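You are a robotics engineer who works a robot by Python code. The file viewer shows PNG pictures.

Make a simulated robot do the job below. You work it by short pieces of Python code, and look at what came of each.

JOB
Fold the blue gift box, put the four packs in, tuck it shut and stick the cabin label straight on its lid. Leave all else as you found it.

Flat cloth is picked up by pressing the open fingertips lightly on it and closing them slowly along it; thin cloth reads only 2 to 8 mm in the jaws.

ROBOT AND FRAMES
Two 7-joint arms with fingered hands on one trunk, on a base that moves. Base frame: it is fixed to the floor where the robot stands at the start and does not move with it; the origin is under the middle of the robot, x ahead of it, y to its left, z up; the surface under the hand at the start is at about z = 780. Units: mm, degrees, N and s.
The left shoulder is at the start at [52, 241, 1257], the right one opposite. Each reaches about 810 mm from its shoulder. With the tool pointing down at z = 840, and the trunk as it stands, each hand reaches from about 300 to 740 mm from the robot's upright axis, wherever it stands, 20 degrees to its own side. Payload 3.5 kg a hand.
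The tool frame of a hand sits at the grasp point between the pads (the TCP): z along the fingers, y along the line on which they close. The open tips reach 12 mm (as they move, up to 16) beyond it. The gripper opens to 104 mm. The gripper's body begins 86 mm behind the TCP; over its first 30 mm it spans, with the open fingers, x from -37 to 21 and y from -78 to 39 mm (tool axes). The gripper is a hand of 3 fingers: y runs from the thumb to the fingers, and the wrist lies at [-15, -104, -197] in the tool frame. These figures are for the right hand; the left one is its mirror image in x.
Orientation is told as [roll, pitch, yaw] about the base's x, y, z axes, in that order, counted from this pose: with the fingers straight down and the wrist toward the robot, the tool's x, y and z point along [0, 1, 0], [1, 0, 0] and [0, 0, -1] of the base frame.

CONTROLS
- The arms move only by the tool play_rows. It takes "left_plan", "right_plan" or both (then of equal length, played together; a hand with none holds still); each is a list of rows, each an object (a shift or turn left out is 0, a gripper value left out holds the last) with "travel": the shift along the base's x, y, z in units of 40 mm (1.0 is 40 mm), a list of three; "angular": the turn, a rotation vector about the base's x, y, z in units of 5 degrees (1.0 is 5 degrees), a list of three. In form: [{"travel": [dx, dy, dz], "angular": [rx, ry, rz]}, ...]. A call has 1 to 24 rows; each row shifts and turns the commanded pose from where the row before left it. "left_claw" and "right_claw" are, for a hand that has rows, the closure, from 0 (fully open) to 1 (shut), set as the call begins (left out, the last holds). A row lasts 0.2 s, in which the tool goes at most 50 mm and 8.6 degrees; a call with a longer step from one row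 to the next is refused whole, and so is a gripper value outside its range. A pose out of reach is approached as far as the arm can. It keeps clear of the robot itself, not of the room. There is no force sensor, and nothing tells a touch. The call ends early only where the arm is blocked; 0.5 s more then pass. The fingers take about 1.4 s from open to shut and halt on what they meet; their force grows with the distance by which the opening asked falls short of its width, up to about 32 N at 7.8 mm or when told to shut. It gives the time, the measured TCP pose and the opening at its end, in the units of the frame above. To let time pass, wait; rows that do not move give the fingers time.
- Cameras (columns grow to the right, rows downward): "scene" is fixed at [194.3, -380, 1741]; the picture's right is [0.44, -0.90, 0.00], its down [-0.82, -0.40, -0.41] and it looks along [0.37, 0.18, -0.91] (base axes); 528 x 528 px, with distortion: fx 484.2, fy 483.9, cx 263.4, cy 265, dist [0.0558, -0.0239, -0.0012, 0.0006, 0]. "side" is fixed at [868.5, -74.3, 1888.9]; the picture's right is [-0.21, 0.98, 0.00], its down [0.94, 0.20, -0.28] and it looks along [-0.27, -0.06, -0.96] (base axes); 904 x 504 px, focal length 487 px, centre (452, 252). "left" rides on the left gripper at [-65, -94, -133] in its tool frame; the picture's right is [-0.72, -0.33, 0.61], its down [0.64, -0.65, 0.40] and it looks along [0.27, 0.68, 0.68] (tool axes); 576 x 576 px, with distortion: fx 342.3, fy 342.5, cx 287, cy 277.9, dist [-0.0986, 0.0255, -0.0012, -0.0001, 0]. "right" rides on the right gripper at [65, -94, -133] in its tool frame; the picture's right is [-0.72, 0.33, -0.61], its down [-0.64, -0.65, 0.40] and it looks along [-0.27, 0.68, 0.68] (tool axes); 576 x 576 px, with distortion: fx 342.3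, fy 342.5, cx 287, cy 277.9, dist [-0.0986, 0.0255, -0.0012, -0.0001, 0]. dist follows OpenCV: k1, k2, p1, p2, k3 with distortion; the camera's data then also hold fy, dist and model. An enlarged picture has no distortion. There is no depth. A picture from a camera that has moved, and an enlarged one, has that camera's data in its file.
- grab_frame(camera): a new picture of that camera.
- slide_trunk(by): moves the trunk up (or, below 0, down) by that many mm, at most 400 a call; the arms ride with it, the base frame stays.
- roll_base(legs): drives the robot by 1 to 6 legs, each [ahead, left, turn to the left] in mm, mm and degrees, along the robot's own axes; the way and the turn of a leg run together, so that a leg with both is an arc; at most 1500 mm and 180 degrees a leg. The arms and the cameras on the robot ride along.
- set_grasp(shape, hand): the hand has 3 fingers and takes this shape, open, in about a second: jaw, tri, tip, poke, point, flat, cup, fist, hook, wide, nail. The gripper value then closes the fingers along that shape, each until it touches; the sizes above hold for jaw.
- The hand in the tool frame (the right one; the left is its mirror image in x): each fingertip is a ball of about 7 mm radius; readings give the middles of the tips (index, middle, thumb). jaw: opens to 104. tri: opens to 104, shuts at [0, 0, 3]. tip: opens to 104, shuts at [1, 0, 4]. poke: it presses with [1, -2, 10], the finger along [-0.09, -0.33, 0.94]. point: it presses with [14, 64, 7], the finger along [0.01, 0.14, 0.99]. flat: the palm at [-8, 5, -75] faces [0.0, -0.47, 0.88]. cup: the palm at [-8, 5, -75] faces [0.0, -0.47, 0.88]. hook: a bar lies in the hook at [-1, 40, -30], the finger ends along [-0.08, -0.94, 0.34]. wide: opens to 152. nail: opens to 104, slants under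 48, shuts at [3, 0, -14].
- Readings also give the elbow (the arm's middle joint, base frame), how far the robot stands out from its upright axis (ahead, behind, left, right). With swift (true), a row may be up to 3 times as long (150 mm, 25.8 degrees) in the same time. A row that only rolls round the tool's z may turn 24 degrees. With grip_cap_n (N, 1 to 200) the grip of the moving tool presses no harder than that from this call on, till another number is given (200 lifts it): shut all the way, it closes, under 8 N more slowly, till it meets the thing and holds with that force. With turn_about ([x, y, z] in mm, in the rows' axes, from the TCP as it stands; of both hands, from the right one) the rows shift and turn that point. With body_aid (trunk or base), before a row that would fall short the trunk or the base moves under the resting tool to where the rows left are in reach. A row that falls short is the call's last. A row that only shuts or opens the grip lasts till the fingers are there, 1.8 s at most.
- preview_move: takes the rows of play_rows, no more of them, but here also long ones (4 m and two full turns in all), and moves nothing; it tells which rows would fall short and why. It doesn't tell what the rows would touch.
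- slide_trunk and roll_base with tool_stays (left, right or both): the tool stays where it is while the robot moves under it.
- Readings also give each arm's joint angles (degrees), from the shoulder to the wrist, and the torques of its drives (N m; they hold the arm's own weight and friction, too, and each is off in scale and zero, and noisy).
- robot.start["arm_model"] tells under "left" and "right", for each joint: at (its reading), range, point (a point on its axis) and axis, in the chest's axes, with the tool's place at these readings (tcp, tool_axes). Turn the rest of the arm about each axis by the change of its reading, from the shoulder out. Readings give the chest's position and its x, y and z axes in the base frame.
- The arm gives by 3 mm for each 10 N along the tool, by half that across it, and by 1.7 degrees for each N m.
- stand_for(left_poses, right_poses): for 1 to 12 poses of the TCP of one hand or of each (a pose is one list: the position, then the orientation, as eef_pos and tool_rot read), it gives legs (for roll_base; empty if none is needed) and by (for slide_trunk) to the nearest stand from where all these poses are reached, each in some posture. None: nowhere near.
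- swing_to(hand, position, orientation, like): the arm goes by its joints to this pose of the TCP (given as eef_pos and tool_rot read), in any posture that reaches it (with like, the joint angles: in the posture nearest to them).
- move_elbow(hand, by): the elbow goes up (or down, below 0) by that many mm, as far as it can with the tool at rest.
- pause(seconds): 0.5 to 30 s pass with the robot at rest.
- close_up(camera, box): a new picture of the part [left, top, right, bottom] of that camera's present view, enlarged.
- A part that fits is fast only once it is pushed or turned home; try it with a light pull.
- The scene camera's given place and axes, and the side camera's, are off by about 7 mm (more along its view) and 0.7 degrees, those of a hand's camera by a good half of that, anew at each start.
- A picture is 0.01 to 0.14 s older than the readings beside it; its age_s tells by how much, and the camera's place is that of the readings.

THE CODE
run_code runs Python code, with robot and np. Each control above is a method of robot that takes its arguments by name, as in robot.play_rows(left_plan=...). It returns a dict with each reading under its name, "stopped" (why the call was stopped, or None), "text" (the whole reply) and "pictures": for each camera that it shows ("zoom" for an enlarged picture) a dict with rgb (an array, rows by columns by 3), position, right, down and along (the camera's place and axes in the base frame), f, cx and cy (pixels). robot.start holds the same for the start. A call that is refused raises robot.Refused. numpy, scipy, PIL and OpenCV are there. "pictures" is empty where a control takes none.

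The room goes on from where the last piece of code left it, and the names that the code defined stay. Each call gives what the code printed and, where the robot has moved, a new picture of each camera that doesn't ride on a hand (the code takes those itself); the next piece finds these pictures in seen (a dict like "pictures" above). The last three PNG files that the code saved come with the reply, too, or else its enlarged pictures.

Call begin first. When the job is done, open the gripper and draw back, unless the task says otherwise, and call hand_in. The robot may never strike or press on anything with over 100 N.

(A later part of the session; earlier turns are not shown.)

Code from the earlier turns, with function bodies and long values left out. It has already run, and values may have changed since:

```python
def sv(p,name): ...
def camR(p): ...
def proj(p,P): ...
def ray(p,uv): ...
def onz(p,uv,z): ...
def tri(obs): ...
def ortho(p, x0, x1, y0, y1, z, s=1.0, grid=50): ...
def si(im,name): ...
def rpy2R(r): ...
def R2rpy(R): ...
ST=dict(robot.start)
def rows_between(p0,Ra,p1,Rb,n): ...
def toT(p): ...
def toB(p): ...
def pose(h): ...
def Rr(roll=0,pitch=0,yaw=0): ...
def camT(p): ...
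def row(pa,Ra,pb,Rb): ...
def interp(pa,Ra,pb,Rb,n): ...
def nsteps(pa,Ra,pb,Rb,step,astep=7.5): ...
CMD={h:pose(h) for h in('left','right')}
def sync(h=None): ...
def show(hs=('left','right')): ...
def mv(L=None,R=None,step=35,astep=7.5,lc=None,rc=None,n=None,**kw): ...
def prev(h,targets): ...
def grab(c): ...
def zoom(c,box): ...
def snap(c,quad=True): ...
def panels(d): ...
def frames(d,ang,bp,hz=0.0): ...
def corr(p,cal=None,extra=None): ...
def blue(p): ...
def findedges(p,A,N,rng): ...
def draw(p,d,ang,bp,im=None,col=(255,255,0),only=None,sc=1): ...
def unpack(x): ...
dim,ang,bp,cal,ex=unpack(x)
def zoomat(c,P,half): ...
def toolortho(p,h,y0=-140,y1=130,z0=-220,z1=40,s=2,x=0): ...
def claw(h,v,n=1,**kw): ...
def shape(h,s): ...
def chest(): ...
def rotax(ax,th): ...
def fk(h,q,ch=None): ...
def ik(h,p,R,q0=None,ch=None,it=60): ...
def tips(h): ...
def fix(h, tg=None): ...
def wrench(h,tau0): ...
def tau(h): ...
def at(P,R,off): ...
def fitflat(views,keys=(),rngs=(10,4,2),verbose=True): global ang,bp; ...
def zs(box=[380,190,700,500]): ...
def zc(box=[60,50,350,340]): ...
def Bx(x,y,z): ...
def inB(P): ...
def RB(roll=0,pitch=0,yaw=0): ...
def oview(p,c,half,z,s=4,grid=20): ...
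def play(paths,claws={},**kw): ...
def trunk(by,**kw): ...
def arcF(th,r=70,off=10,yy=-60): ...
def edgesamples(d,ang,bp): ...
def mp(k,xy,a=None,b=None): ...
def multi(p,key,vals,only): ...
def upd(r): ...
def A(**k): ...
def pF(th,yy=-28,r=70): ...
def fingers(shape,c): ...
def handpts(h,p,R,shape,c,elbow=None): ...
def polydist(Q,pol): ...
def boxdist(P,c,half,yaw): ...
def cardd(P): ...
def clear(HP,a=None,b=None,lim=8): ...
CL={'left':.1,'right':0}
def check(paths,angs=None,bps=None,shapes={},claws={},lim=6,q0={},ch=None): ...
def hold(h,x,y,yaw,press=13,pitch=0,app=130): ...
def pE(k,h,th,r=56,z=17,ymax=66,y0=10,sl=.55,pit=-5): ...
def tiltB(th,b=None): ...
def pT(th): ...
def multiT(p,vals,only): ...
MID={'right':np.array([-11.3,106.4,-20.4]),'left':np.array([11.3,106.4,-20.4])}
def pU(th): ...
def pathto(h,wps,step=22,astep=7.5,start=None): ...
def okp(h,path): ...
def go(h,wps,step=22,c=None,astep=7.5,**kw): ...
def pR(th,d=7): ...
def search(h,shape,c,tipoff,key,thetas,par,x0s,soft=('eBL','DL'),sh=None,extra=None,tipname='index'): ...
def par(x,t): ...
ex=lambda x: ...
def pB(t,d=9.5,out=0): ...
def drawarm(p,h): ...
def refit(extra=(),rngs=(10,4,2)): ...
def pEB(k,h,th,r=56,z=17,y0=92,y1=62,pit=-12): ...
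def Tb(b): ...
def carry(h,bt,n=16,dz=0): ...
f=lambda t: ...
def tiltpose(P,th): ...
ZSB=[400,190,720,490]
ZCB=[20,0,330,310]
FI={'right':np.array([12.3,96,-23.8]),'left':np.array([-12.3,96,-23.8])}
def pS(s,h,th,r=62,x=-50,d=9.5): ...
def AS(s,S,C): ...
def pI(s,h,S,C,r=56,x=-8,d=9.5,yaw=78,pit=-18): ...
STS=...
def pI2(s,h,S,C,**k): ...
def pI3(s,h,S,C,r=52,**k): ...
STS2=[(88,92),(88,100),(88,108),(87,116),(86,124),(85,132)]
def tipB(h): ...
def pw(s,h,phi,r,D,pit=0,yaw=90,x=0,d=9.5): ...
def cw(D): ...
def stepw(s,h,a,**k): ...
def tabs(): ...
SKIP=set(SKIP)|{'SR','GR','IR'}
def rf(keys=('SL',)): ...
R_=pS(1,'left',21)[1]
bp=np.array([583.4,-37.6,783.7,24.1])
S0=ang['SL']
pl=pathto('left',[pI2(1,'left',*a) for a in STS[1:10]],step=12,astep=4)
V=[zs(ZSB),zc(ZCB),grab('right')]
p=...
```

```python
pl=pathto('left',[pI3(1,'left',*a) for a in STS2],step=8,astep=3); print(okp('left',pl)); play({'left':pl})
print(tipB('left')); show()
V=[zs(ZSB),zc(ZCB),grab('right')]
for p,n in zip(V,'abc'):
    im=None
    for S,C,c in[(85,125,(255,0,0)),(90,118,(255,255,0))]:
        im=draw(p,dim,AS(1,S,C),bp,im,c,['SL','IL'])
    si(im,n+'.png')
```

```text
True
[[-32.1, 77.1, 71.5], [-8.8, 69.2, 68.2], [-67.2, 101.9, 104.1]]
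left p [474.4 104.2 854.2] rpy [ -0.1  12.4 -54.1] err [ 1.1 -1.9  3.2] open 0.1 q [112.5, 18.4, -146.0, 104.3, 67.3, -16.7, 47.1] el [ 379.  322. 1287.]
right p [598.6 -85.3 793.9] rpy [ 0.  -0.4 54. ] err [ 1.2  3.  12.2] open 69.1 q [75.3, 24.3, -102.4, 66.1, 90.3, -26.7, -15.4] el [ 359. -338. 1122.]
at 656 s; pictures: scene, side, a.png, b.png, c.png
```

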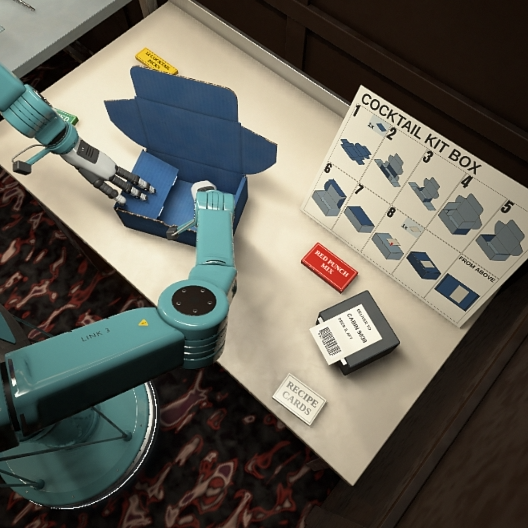

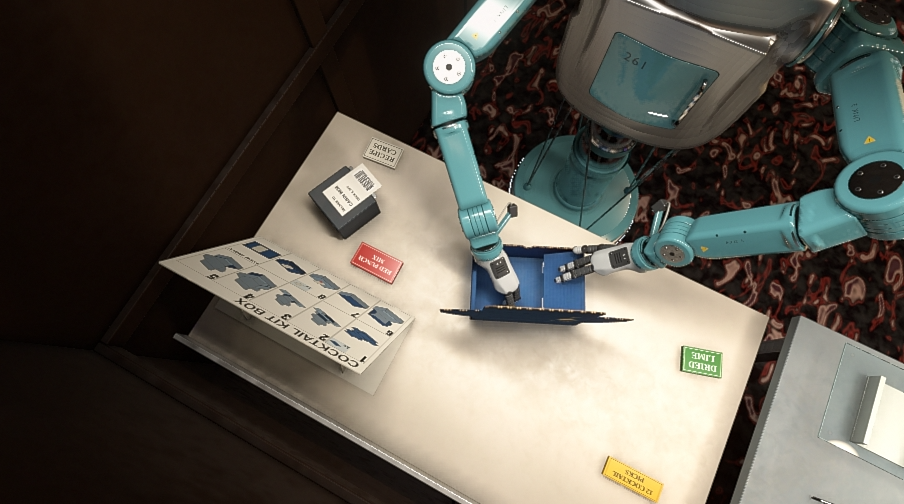

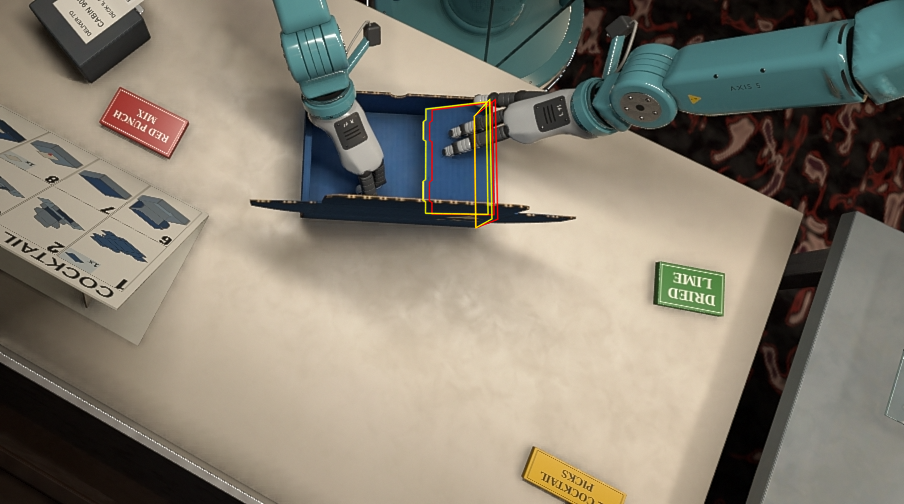

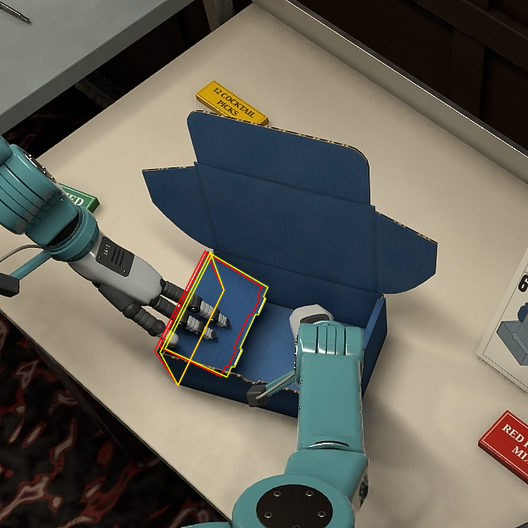

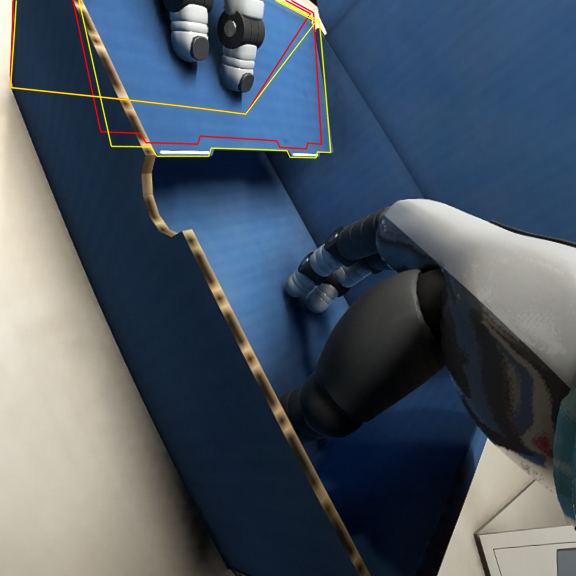

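```python
ang.update(SL=90,GL=70,IL=50)
tgt=at(Bx(6,54,60),RB(0,10,-86),[9.4,108.1,-21.9])
go('left',[tgt],step=8,astep=3); print(tipB('left'))
shape('left','wide'); claw('left',0,n=2,grip_cap_n=15); print(tipB('left'))
for a in [(42,48,150,9,87),(44,50,132,8,88),(46,52,114,6,89),(48,53,97,4,90),(51,54,81,2,90),(54,55,66,0,90),(60,55,55),(66,55,49)]:
    stepw(1,'left',a)
sv(zs(ZSB),'a.png'); sv(grab('right'),'b.png'); sv(grab('left'),'c.png')
```

```text
[[-16.4, 60.8, 67.2], [7.8, 56.0, 58.8], [-46.8, 96.3, 94.9]]
[[-12.1, 77.2, 59.2], [5.3, 78.3, 59.2], [-16.9, 241.5, 88.7]]
(42, 48, 150, 9, 87) [[-8.7, 67.4, 60.6], [8.4, 67.5, 59.0], [-9.5, 214.6, 83.4]] 134.4
(44, 50, 132, 8, 88) [[-7.8, 68.5, 56.2], [9.3, 68.1, 55.4], [-6.9, 198.1, 75.0]] 116.8
(46, 52, 114, 6, 89) [[-9.0, 66.5, 57.1], [8.0, 68.7, 56.7], [-5.5, 180.4, 71.4]] 99.7
(48, 53, 97, 4, 90) [[-8.0, 69.3, 50.4], [8.2, 61.8, 51.7], [-3.7, 161.4, 59.2]] 91.7
(51, 54, 81, 2, 90) [[-6.4, 64.9, 46.0], [9.9, 55.8, 47.3], [-2.5, 154.3, 50.7]] 91.7
(54, 55, 66, 0, 90) [[-7.7, 56.4, 44.8], [9.2, 47.8, 47.5], [-2.7, 146.5, 47.7]] 91.7
(60, 55, 55) [[-8.3, 56.9, 41.2], [9.1, 47.6, 43.5], [-2.9, 146.3, 43.7]] 91.7
(66, 55, 49) [[-7.8, 58.0, 34.9], [9.6, 49.4, 38.0], [-2.4, 148.1, 38.2]] 91.7
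at 700 s; pictures: scene, side, a.png, b.png, c.png
```

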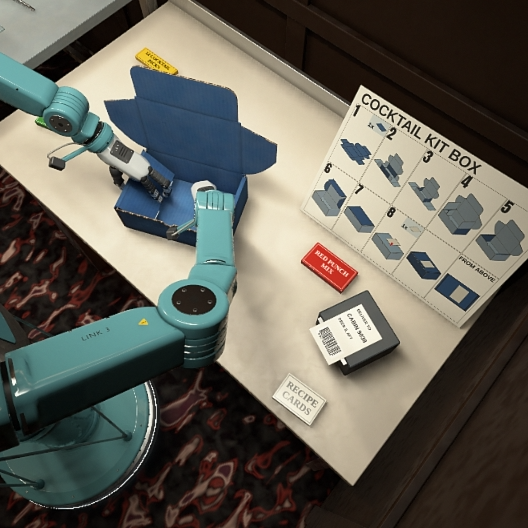

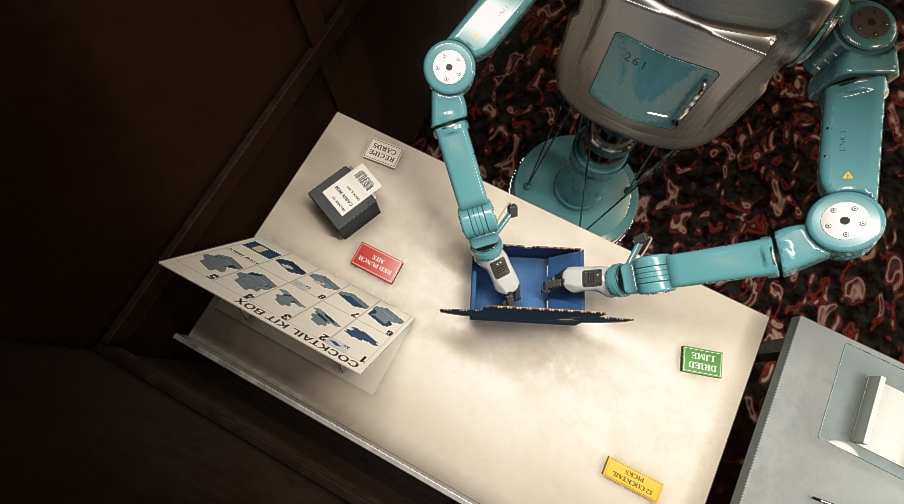

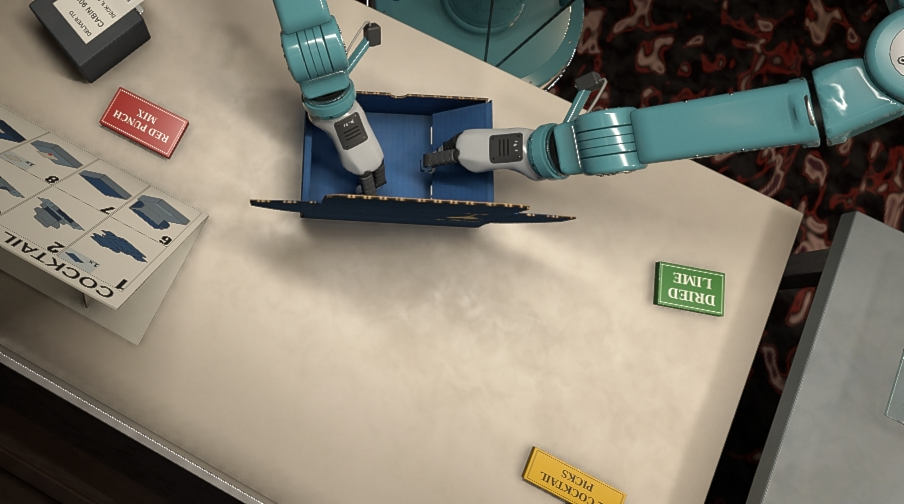

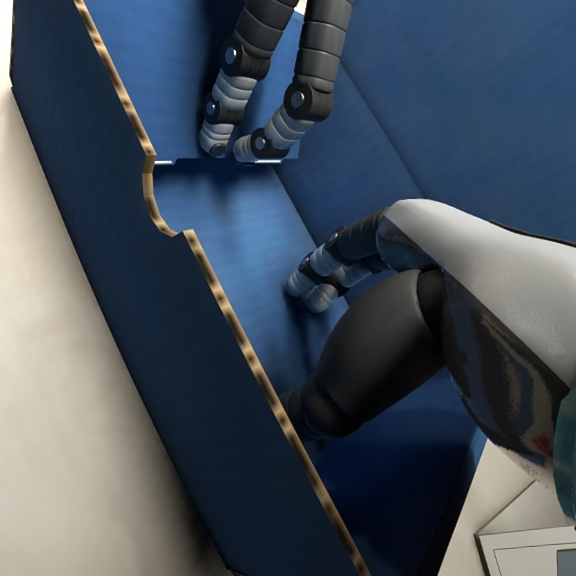

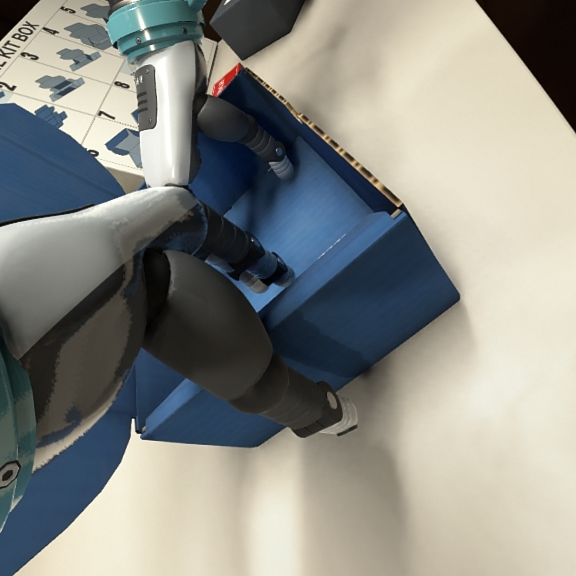

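```python
p,R=CMD['left']; Rz=Tb(bp)[0]
mv(L=(p+Rz@np.array([0,17,7.]),R),step=6); print(tipB('left'),ST['left_opening'])
claw('left',cw(112),n=2,grip_cap_n=200); print(tipB('left'),ST['left_opening'])
for a in [(56,56,100),(57,56,88)]:
    stepw(1,'left',a)
sv(grab('right'),'b.png')
```

```text
[[-8.1, 73.4, 43.8], [9.2, 65.6, 46.0], [-2.8, 164.3, 46.2]] 91.7
[[-9.1, 63.9, 45.9], [8.8, 64.8, 46.3], [-2.4, 176.1, 47.4]] 94.3
(56, 56, 100) [[-8.0, 69.2, 43.4], [8.5, 70.2, 43.0], [-1.9, 169.7, 44.7]] 85.7
(57, 56, 88) [[-8.4, 72.6, 41.3], [8.8, 71.5, 42.7], [-1.6, 160.4, 43.8]] 70.8
at 709 s; pictures: scene, side, b.png
```

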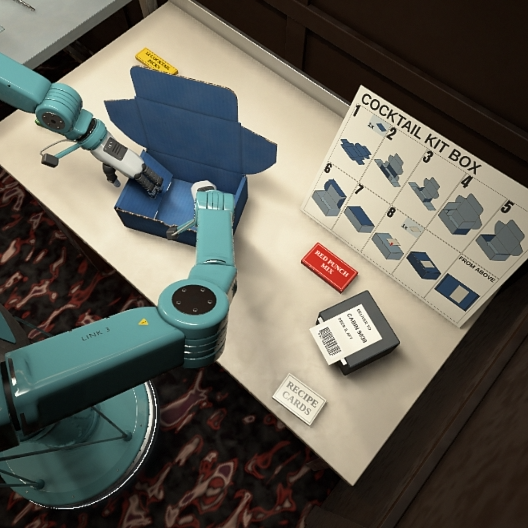

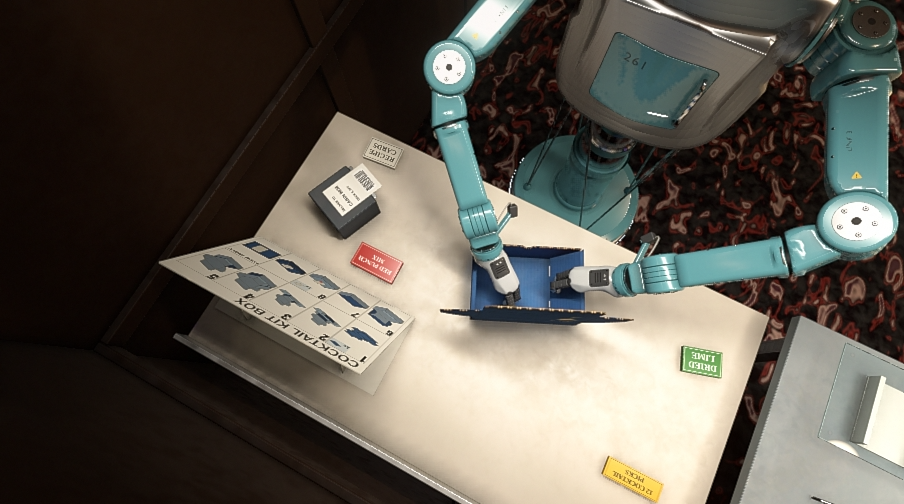

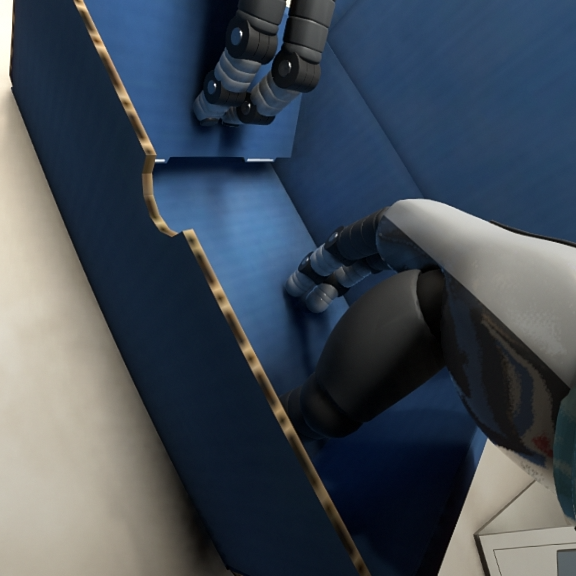

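```python
for a in [(58,56,75),(59,56,63),(62,56,54),(68,56,47),(73,56,42)]:
    stepw(1,'left',a)
    if ST['left_opening']>a[2]-15+7: print('lag'); break
sv(grab('right'),'b.png'); sv(grab('left'),'c.png'); sv(zs(ZSB),'a.png')
```

```text
(58, 56, 75) [[-10.2, 73.2, 42.2], [6.9, 72.3, 42.9], [-3.8, 147.5, 44.0]] 59.3
(59, 56, 63) [[-8.5, 71.9, 42.7], [7.4, 72.1, 42.6], [-2.3, 134.2, 44.2]] 47.9
(62, 56, 54) [[-8.3, 80.5, 41.5], [8.6, 79.8, 40.6], [-1.8, 127.8, 41.3]] 35.8
(68, 56, 47) [[-8.1, 86.5, 37.1], [9.9, 87.5, 37.1], [-1.6, 126.6, 38.0]] 27.0
(73, 56, 42) [[-7.3, 89.4, 36.1], [9.1, 89.5, 35.9], [-3.5, 126.9, 36.6]] 25.3
at 719 s; pictures: scene, side, b.png, c.png, a.png
```

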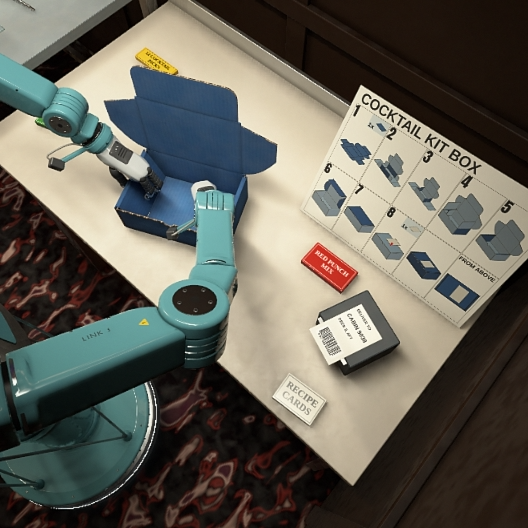

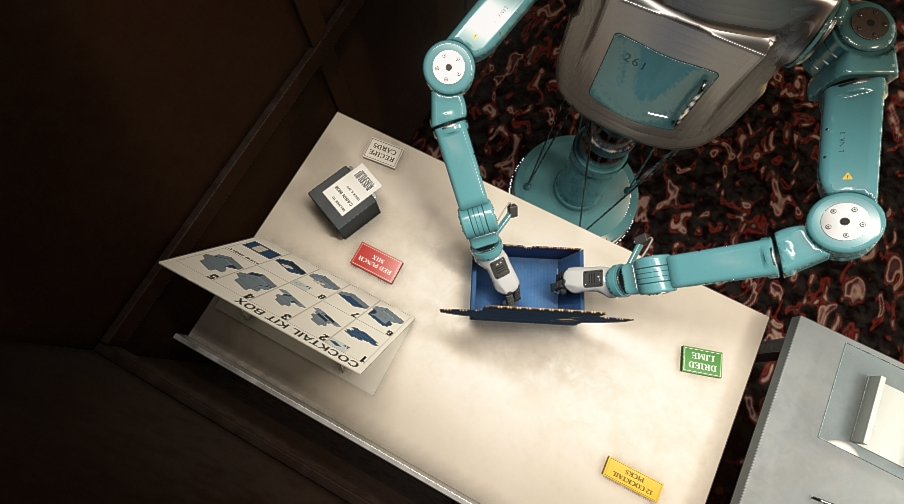

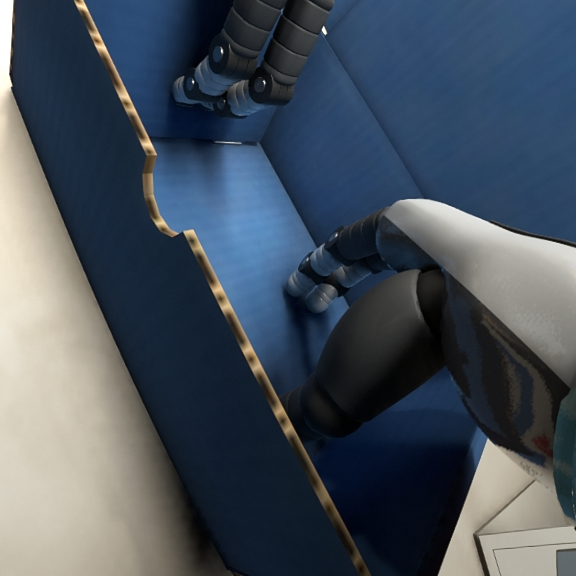

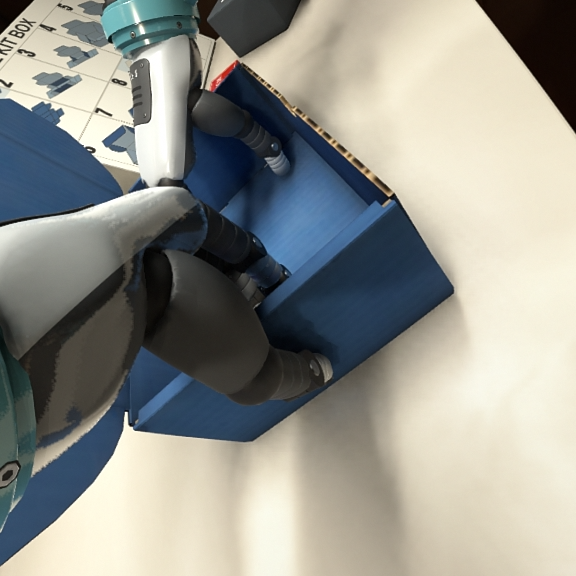

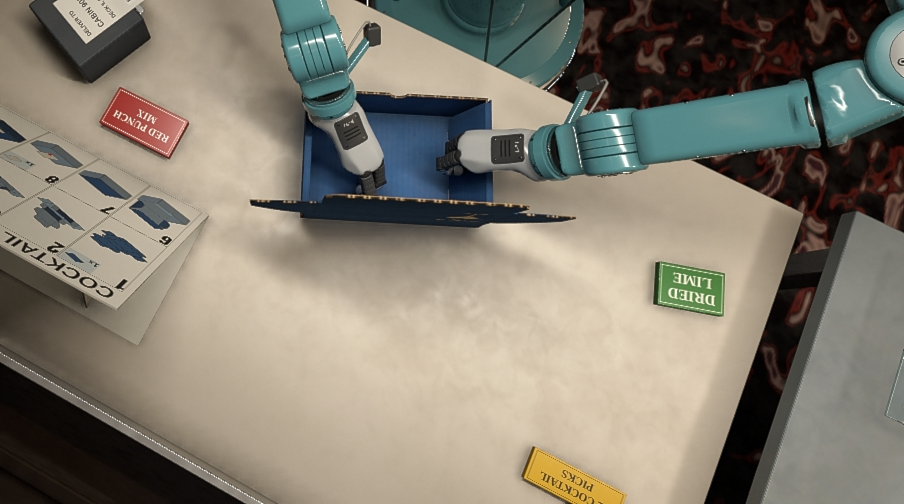

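```python
ang.update(SL=90,GL=90,IL=90)
mv(L=(Bx(1,111,33),RB(0,0,-90)),step=3); claw('left',1,n=4,grip_cap_n=15); print(tipB('left'),ST['left_opening'])
for pit,y,zz in[(-4,113,34),(-8,113,35),(-11,113,36)]:
    mv(L=(Bx(1,y,zz),RB(0,pit,-90)),step=3,astep=2); claw('left',1,n=4,grip_cap_n=24); print(pit,tipB('left'),ST['left_opening'])
    if ST['left_opening']<15: break
z1=zoom('right',[126,70,286,200]); si(draw(z1,dim,ang,bp,only=['_slots','IL']),'b.png')
```

```text
[[-5.6, 91.8, 29.8], [12.4, 90.1, 28.7], [0.9, 125.0, 31.0]] 20.4
-4 [[-6.3, 97.5, 33.0], [13.2, 97.0, 32.9], [1.6, 125.9, 30.7]] 16.7
-8 [[-4.1, 101.8, 33.0], [13.3, 100.4, 33.5], [2.0, 125.9, 31.0]] 15.2
-11 [[-3.0, 103.0, 33.9], [13.3, 101.8, 34.3], [2.6, 122.3, 31.2]] 13.9
at 727 s; pictures: scene, side, b.png
```

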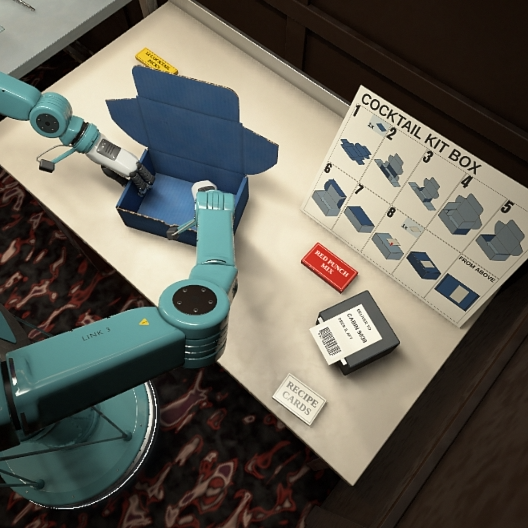

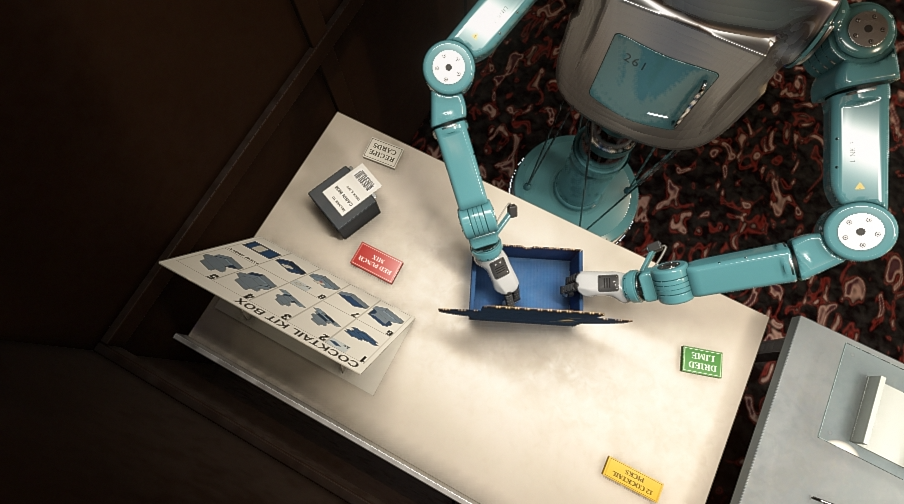

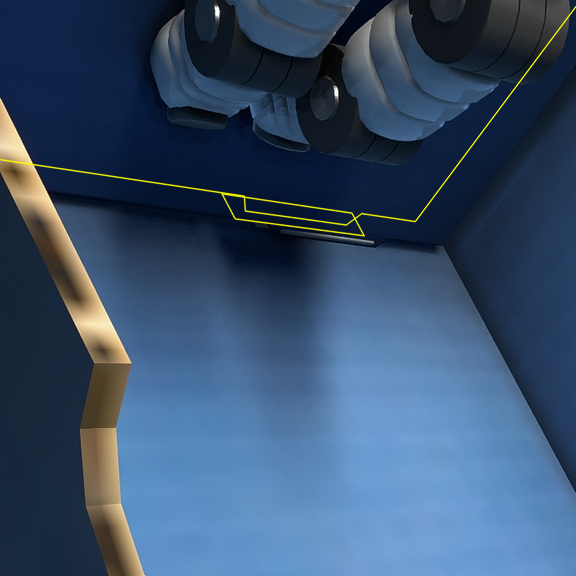

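```python
SKIP0=set(SKIP)
SKIP={'SL','GL','IL','SR','GR','IR','eBL','eBR','eFR','eFL','slots','B'}
V=[zs(ZSB),zc(ZCB),grab('right'),grab('left')]; fitflat(V,['lid','F'],rngs=(8,4,2))
si(draw(V[0],dim,ang,bp),'a.png')
z1=zoom('right',[175,90,275,160]); si(draw(z1,dim,ang,bp,only=['_slots']),'b.png'); sv(z1,'c.png')
```

```text
bp [588.5 -36.8 783.7  23.7] {'lid': -2.7, 'F': 86.7} n 58 med 0.3
at 727 s; pictures: a.png, b.png, c.png
```

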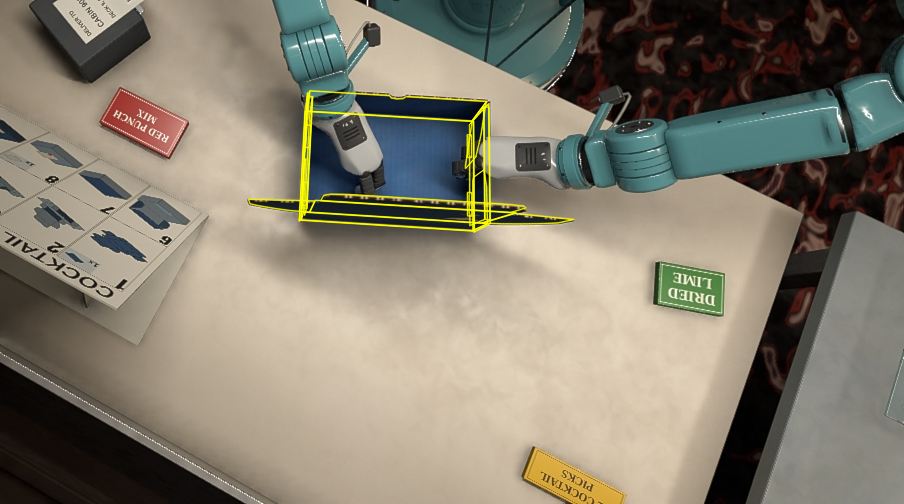

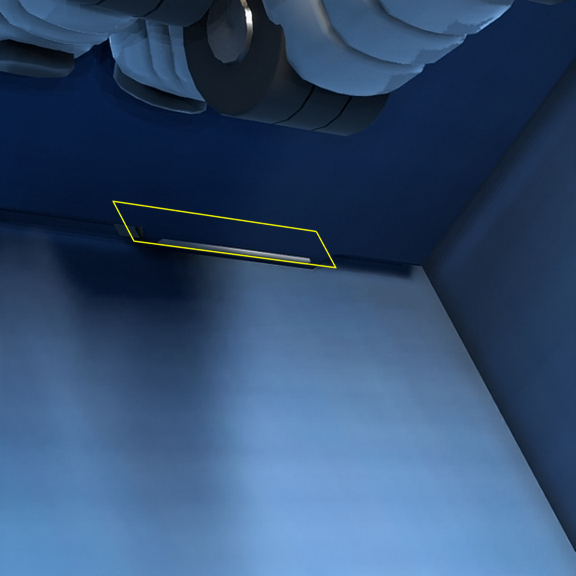

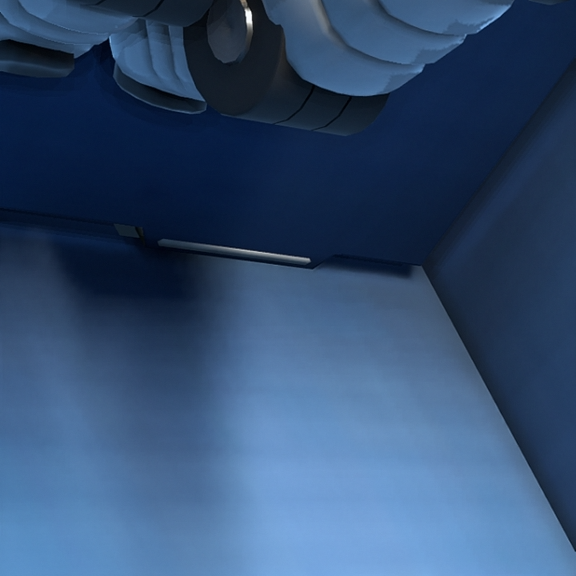

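```python
p,R=CMD['left']; Rz=Tb(bp)[0]
mv(L=(p+Rz@np.array([0,3,0.5]),R),step=2); claw('left',1,n=4,grip_cap_n=32); print(tipB('left'),ST['left_opening'])
z1=zoom('right',[175,90,275,160]); sv(z1,'c.png')
```

```text
[[-11.7, 106.5, 33.2], [5.8, 105.3, 33.5], [-4.5, 123.9, 30.2]] 8.0
at 729 s; pictures: scene, side, c.png
```

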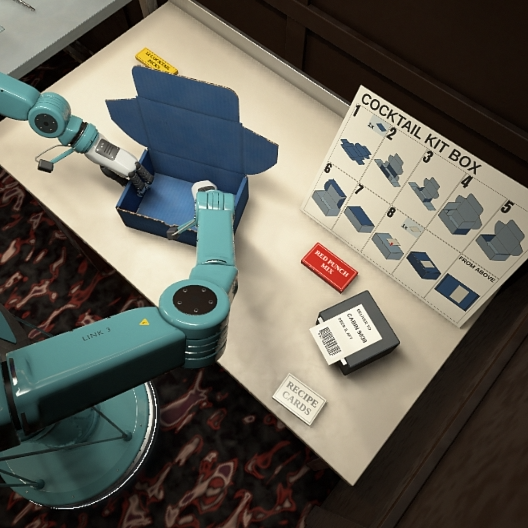

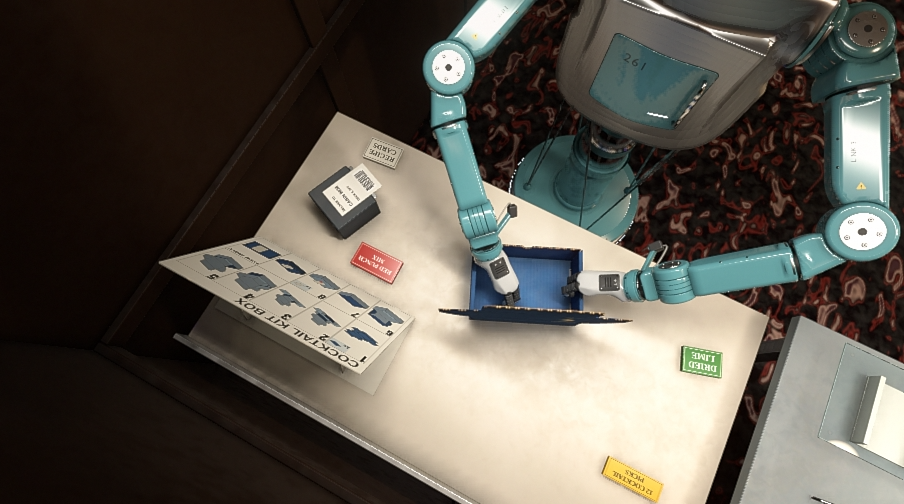

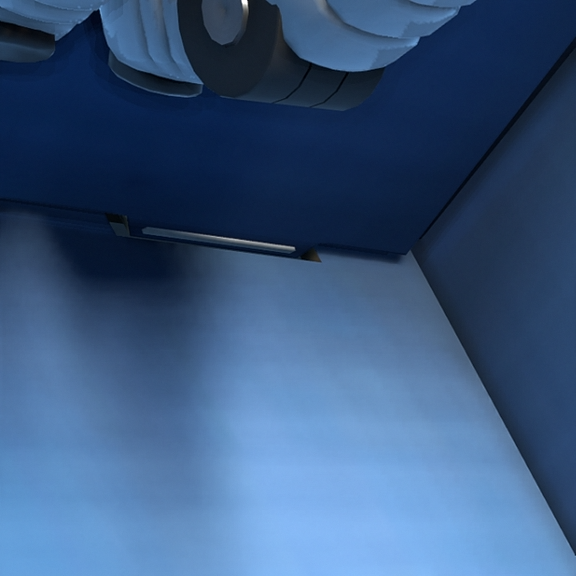

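```python
p,R=CMD['left']
mv(L=(p+[0,0,-3],RB(0,-5,-90)),step=2,astep=3); print(tipB('left'),ST['left_opening'])
z1=zoom('right',[175,90,275,160]); sv(z1,'a.png')
claw('left',cw(52),n=3); print(tipB('left'))
z1=zoom('right',[175,90,275,160]); sv(z1,'b.png')
mv(L=(CMD['left'][0]+[0,0,110],None),step=15)
sv(grab('right'),'c.png')
```

```text
[[-11.3, 106.1, 31.4], [6.3, 105.7, 30.9], [-4.2, 124.8, 29.9]] 7.4
[[-10.6, 89.3, 34.2], [6.5, 90.9, 34.5], [-4.9, 143.3, 31.2]]
at 733 s; pictures: scene, side, a.png, b.png, c.png
```

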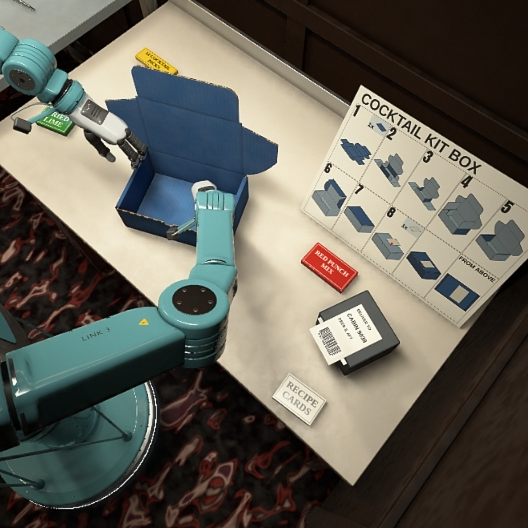

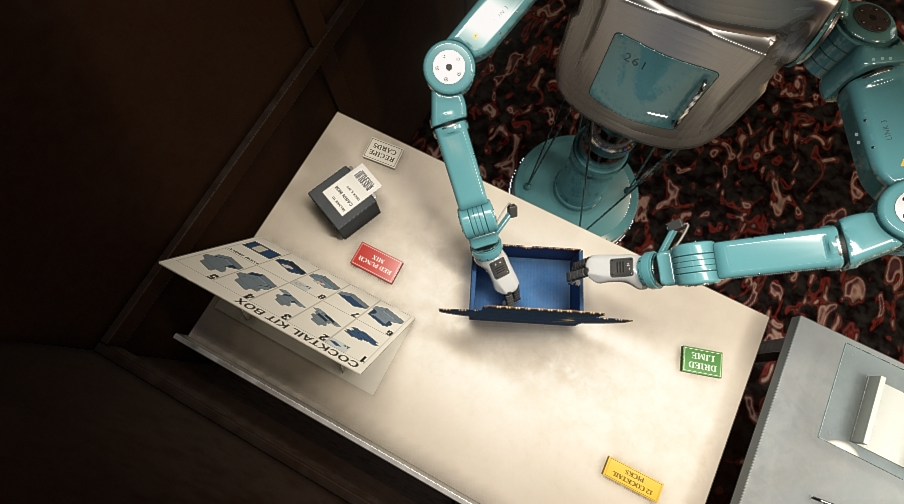

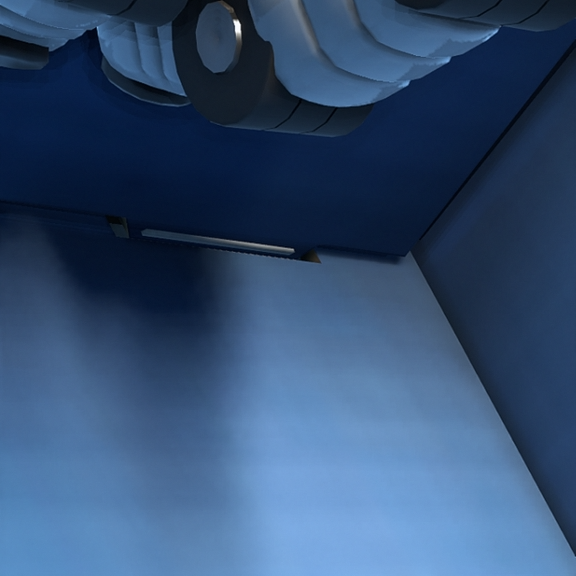

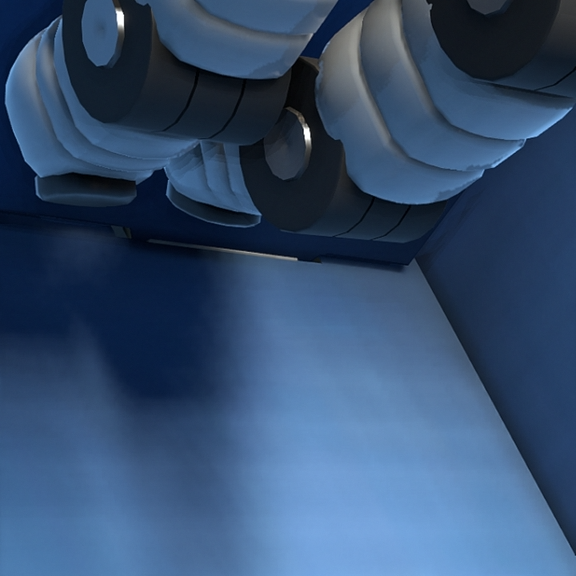

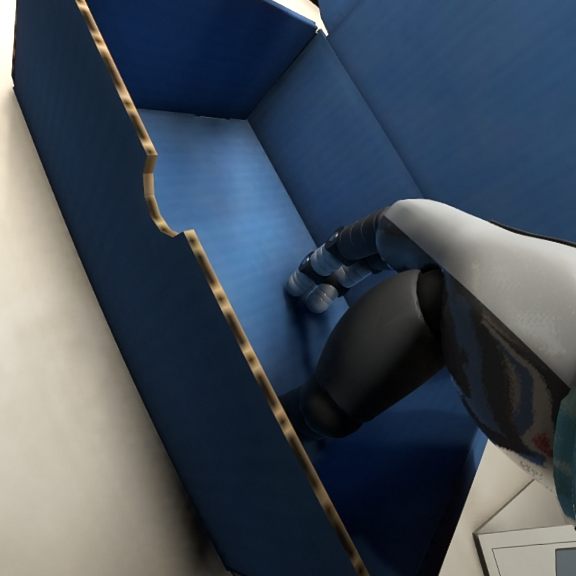

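```python
shape('left','jaw'); CL['left']=0
go('left',[(np.array([500,330,980.]),Rr(0,0,-35))])
mv(R=(CMD['right'][0]+[0,0,30],None),step=8); sync()
go('right',[(Bx(-20,-40,135),RB(0,0,15))]); claw('right',.6,n=3); CL['right']=.6
go('right',[(Bx(-80,0,135),RB(0,0,0))])
SKIP={'SL','GL','IL','SR','GR','IR','eBL','eBR','eFR','eFL','slots','B'}
bp=np.array([584.5,-39.5,783.7,23.8]); ang.update(F=88.5,B=89,lid=-4)
V=[zs(ZSB),zc(ZCB)]; fitflat(V,[],rngs=(8,4,2)); si(draw(V[0],dim,ang,bp),'a.png'); si(draw(V[1],dim,ang,bp),'b.png')
```

```text
bp [585.1 -36.8 783.7  23.8] {} n 49 med 0.32
at 743 s; pictures: scene, side, a.png, b.png
```

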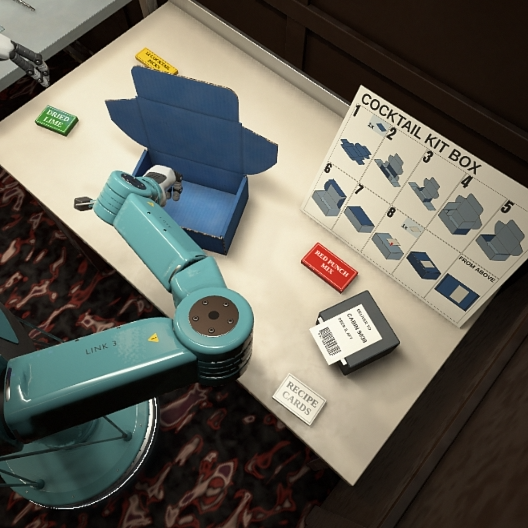

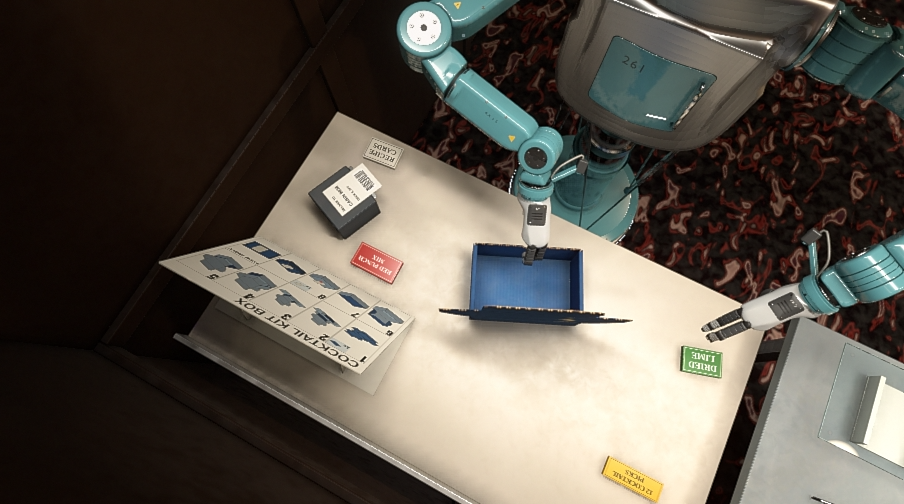

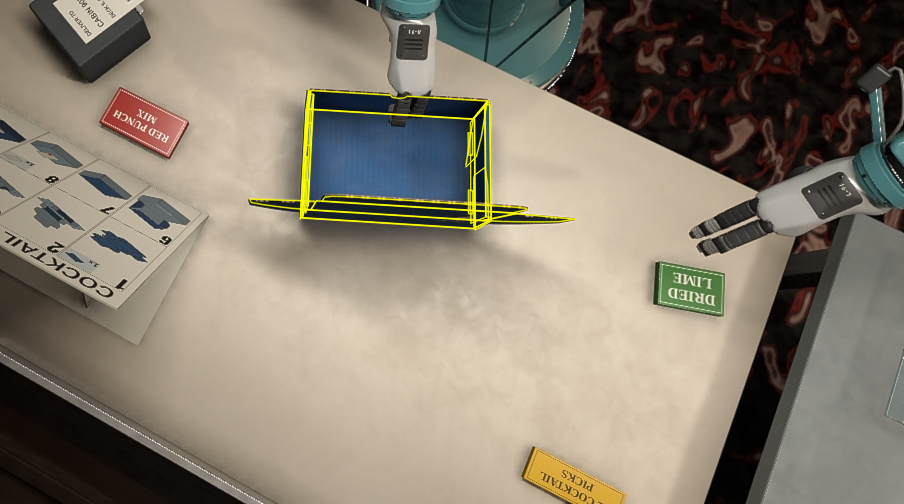

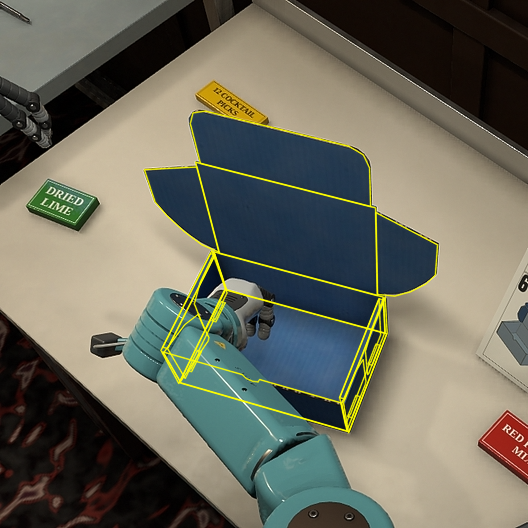

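```python
go('right',[(Bx(-79,0,135),RB(0,0,0)),(Bx(-79,0,56),RB(0,0,0))],step=15)
claw('right',1,n=5,grip_cap_n=22); print(ST['right_opening'])
bt=np.array([545,-10,783.7,-5]); path=carry('right',bt,n=14); print(okp('right',path)); play({'right':path})
claw('right',.6,n=3); go('right',[(CMD['right'][0]+[0,0,90],None)],step=18)
go('right',[(np.array([520,-300,960.]),Rr(0,0,20))])
def gridfit(keys=(),dx=(-10,0,10),dyaw=(-6,-3,0,3,6)):
    global bp,ang
    V=[zs(ZSB),zc(ZCB)]; b0=bp.copy(); a0=dict(ang); best=None
    for w in dyaw:
        bp=b0+[0,0,0,w]; ang=dict(a0); fitflat(V,list(keys),rngs=(16,8,4,2),verbose=False)
        A_,N_=edgesamples(dim,ang,bp); n=sum(len(findedges(p,A_,N_,2) or []) for p in V)
        if best is None or n>best[0]: best=(n,bp.copy(),dict(ang))
    bp,ang=best[1],best[2]; print('bp',bp.round(1),best[0],{k:round(float(ang[k]),1) for k in keys}); return V
bp=np.array([545,-8,783.7,0.]); V=gridfit(); si(draw(V[0],dim,ang,bp),'a.png'); si(draw(V[1],dim,ang,bp),'b.png')
```

```text
0.7
True
bp [543.3  -1.1 783.7   0.9] 47 {}
at 758 s; pictures: scene, side, a.png, b.png
```

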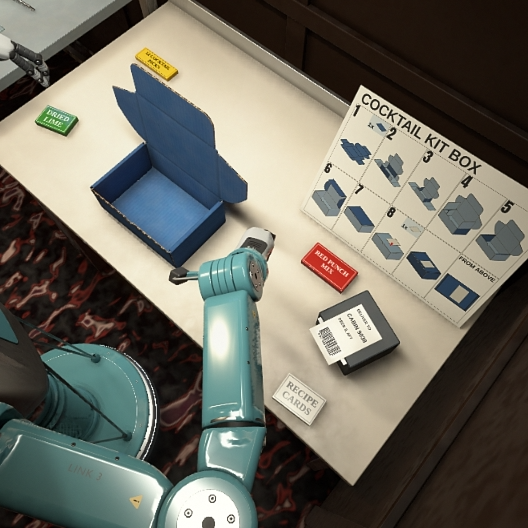

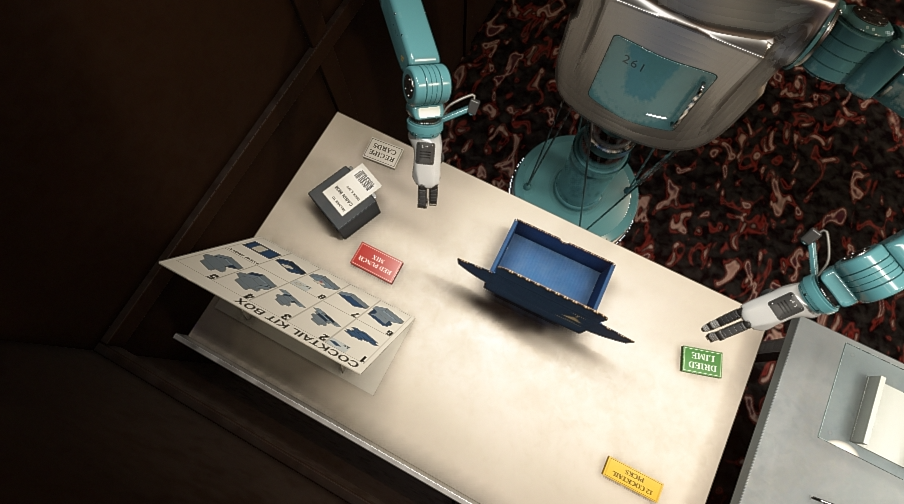

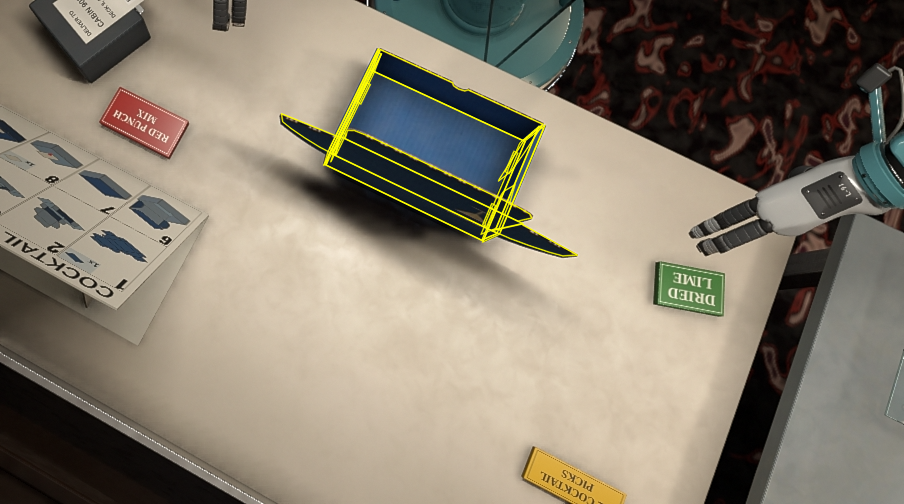

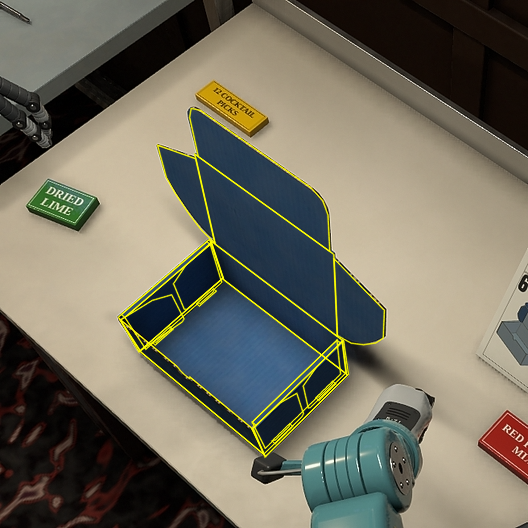

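```python
PK={'red':(685,-367),'white':(425,-495),'green':(550,389),'yellow':(845,338)}
ZP={}
rows=[]
for k,(x,y) in PK.items():
    a=zoomat('side',[x,y,790],85); b=zoomat('scene',[x,y,790],85); ZP[k]=(a,b); print(k,a['rgb'].shape,b['rgb'].shape)
```

```text
red (504, 904, 3) (528, 528, 3)
white (504, 904, 3) (528, 528, 3)
green (504, 904, 3) (528, 528, 3)
yellow (504, 904, 3) (528, 528, 3)
at 758 s; pictures: 1057_zoom.png, 1058_zoom.png, 1059_zoom.png
```

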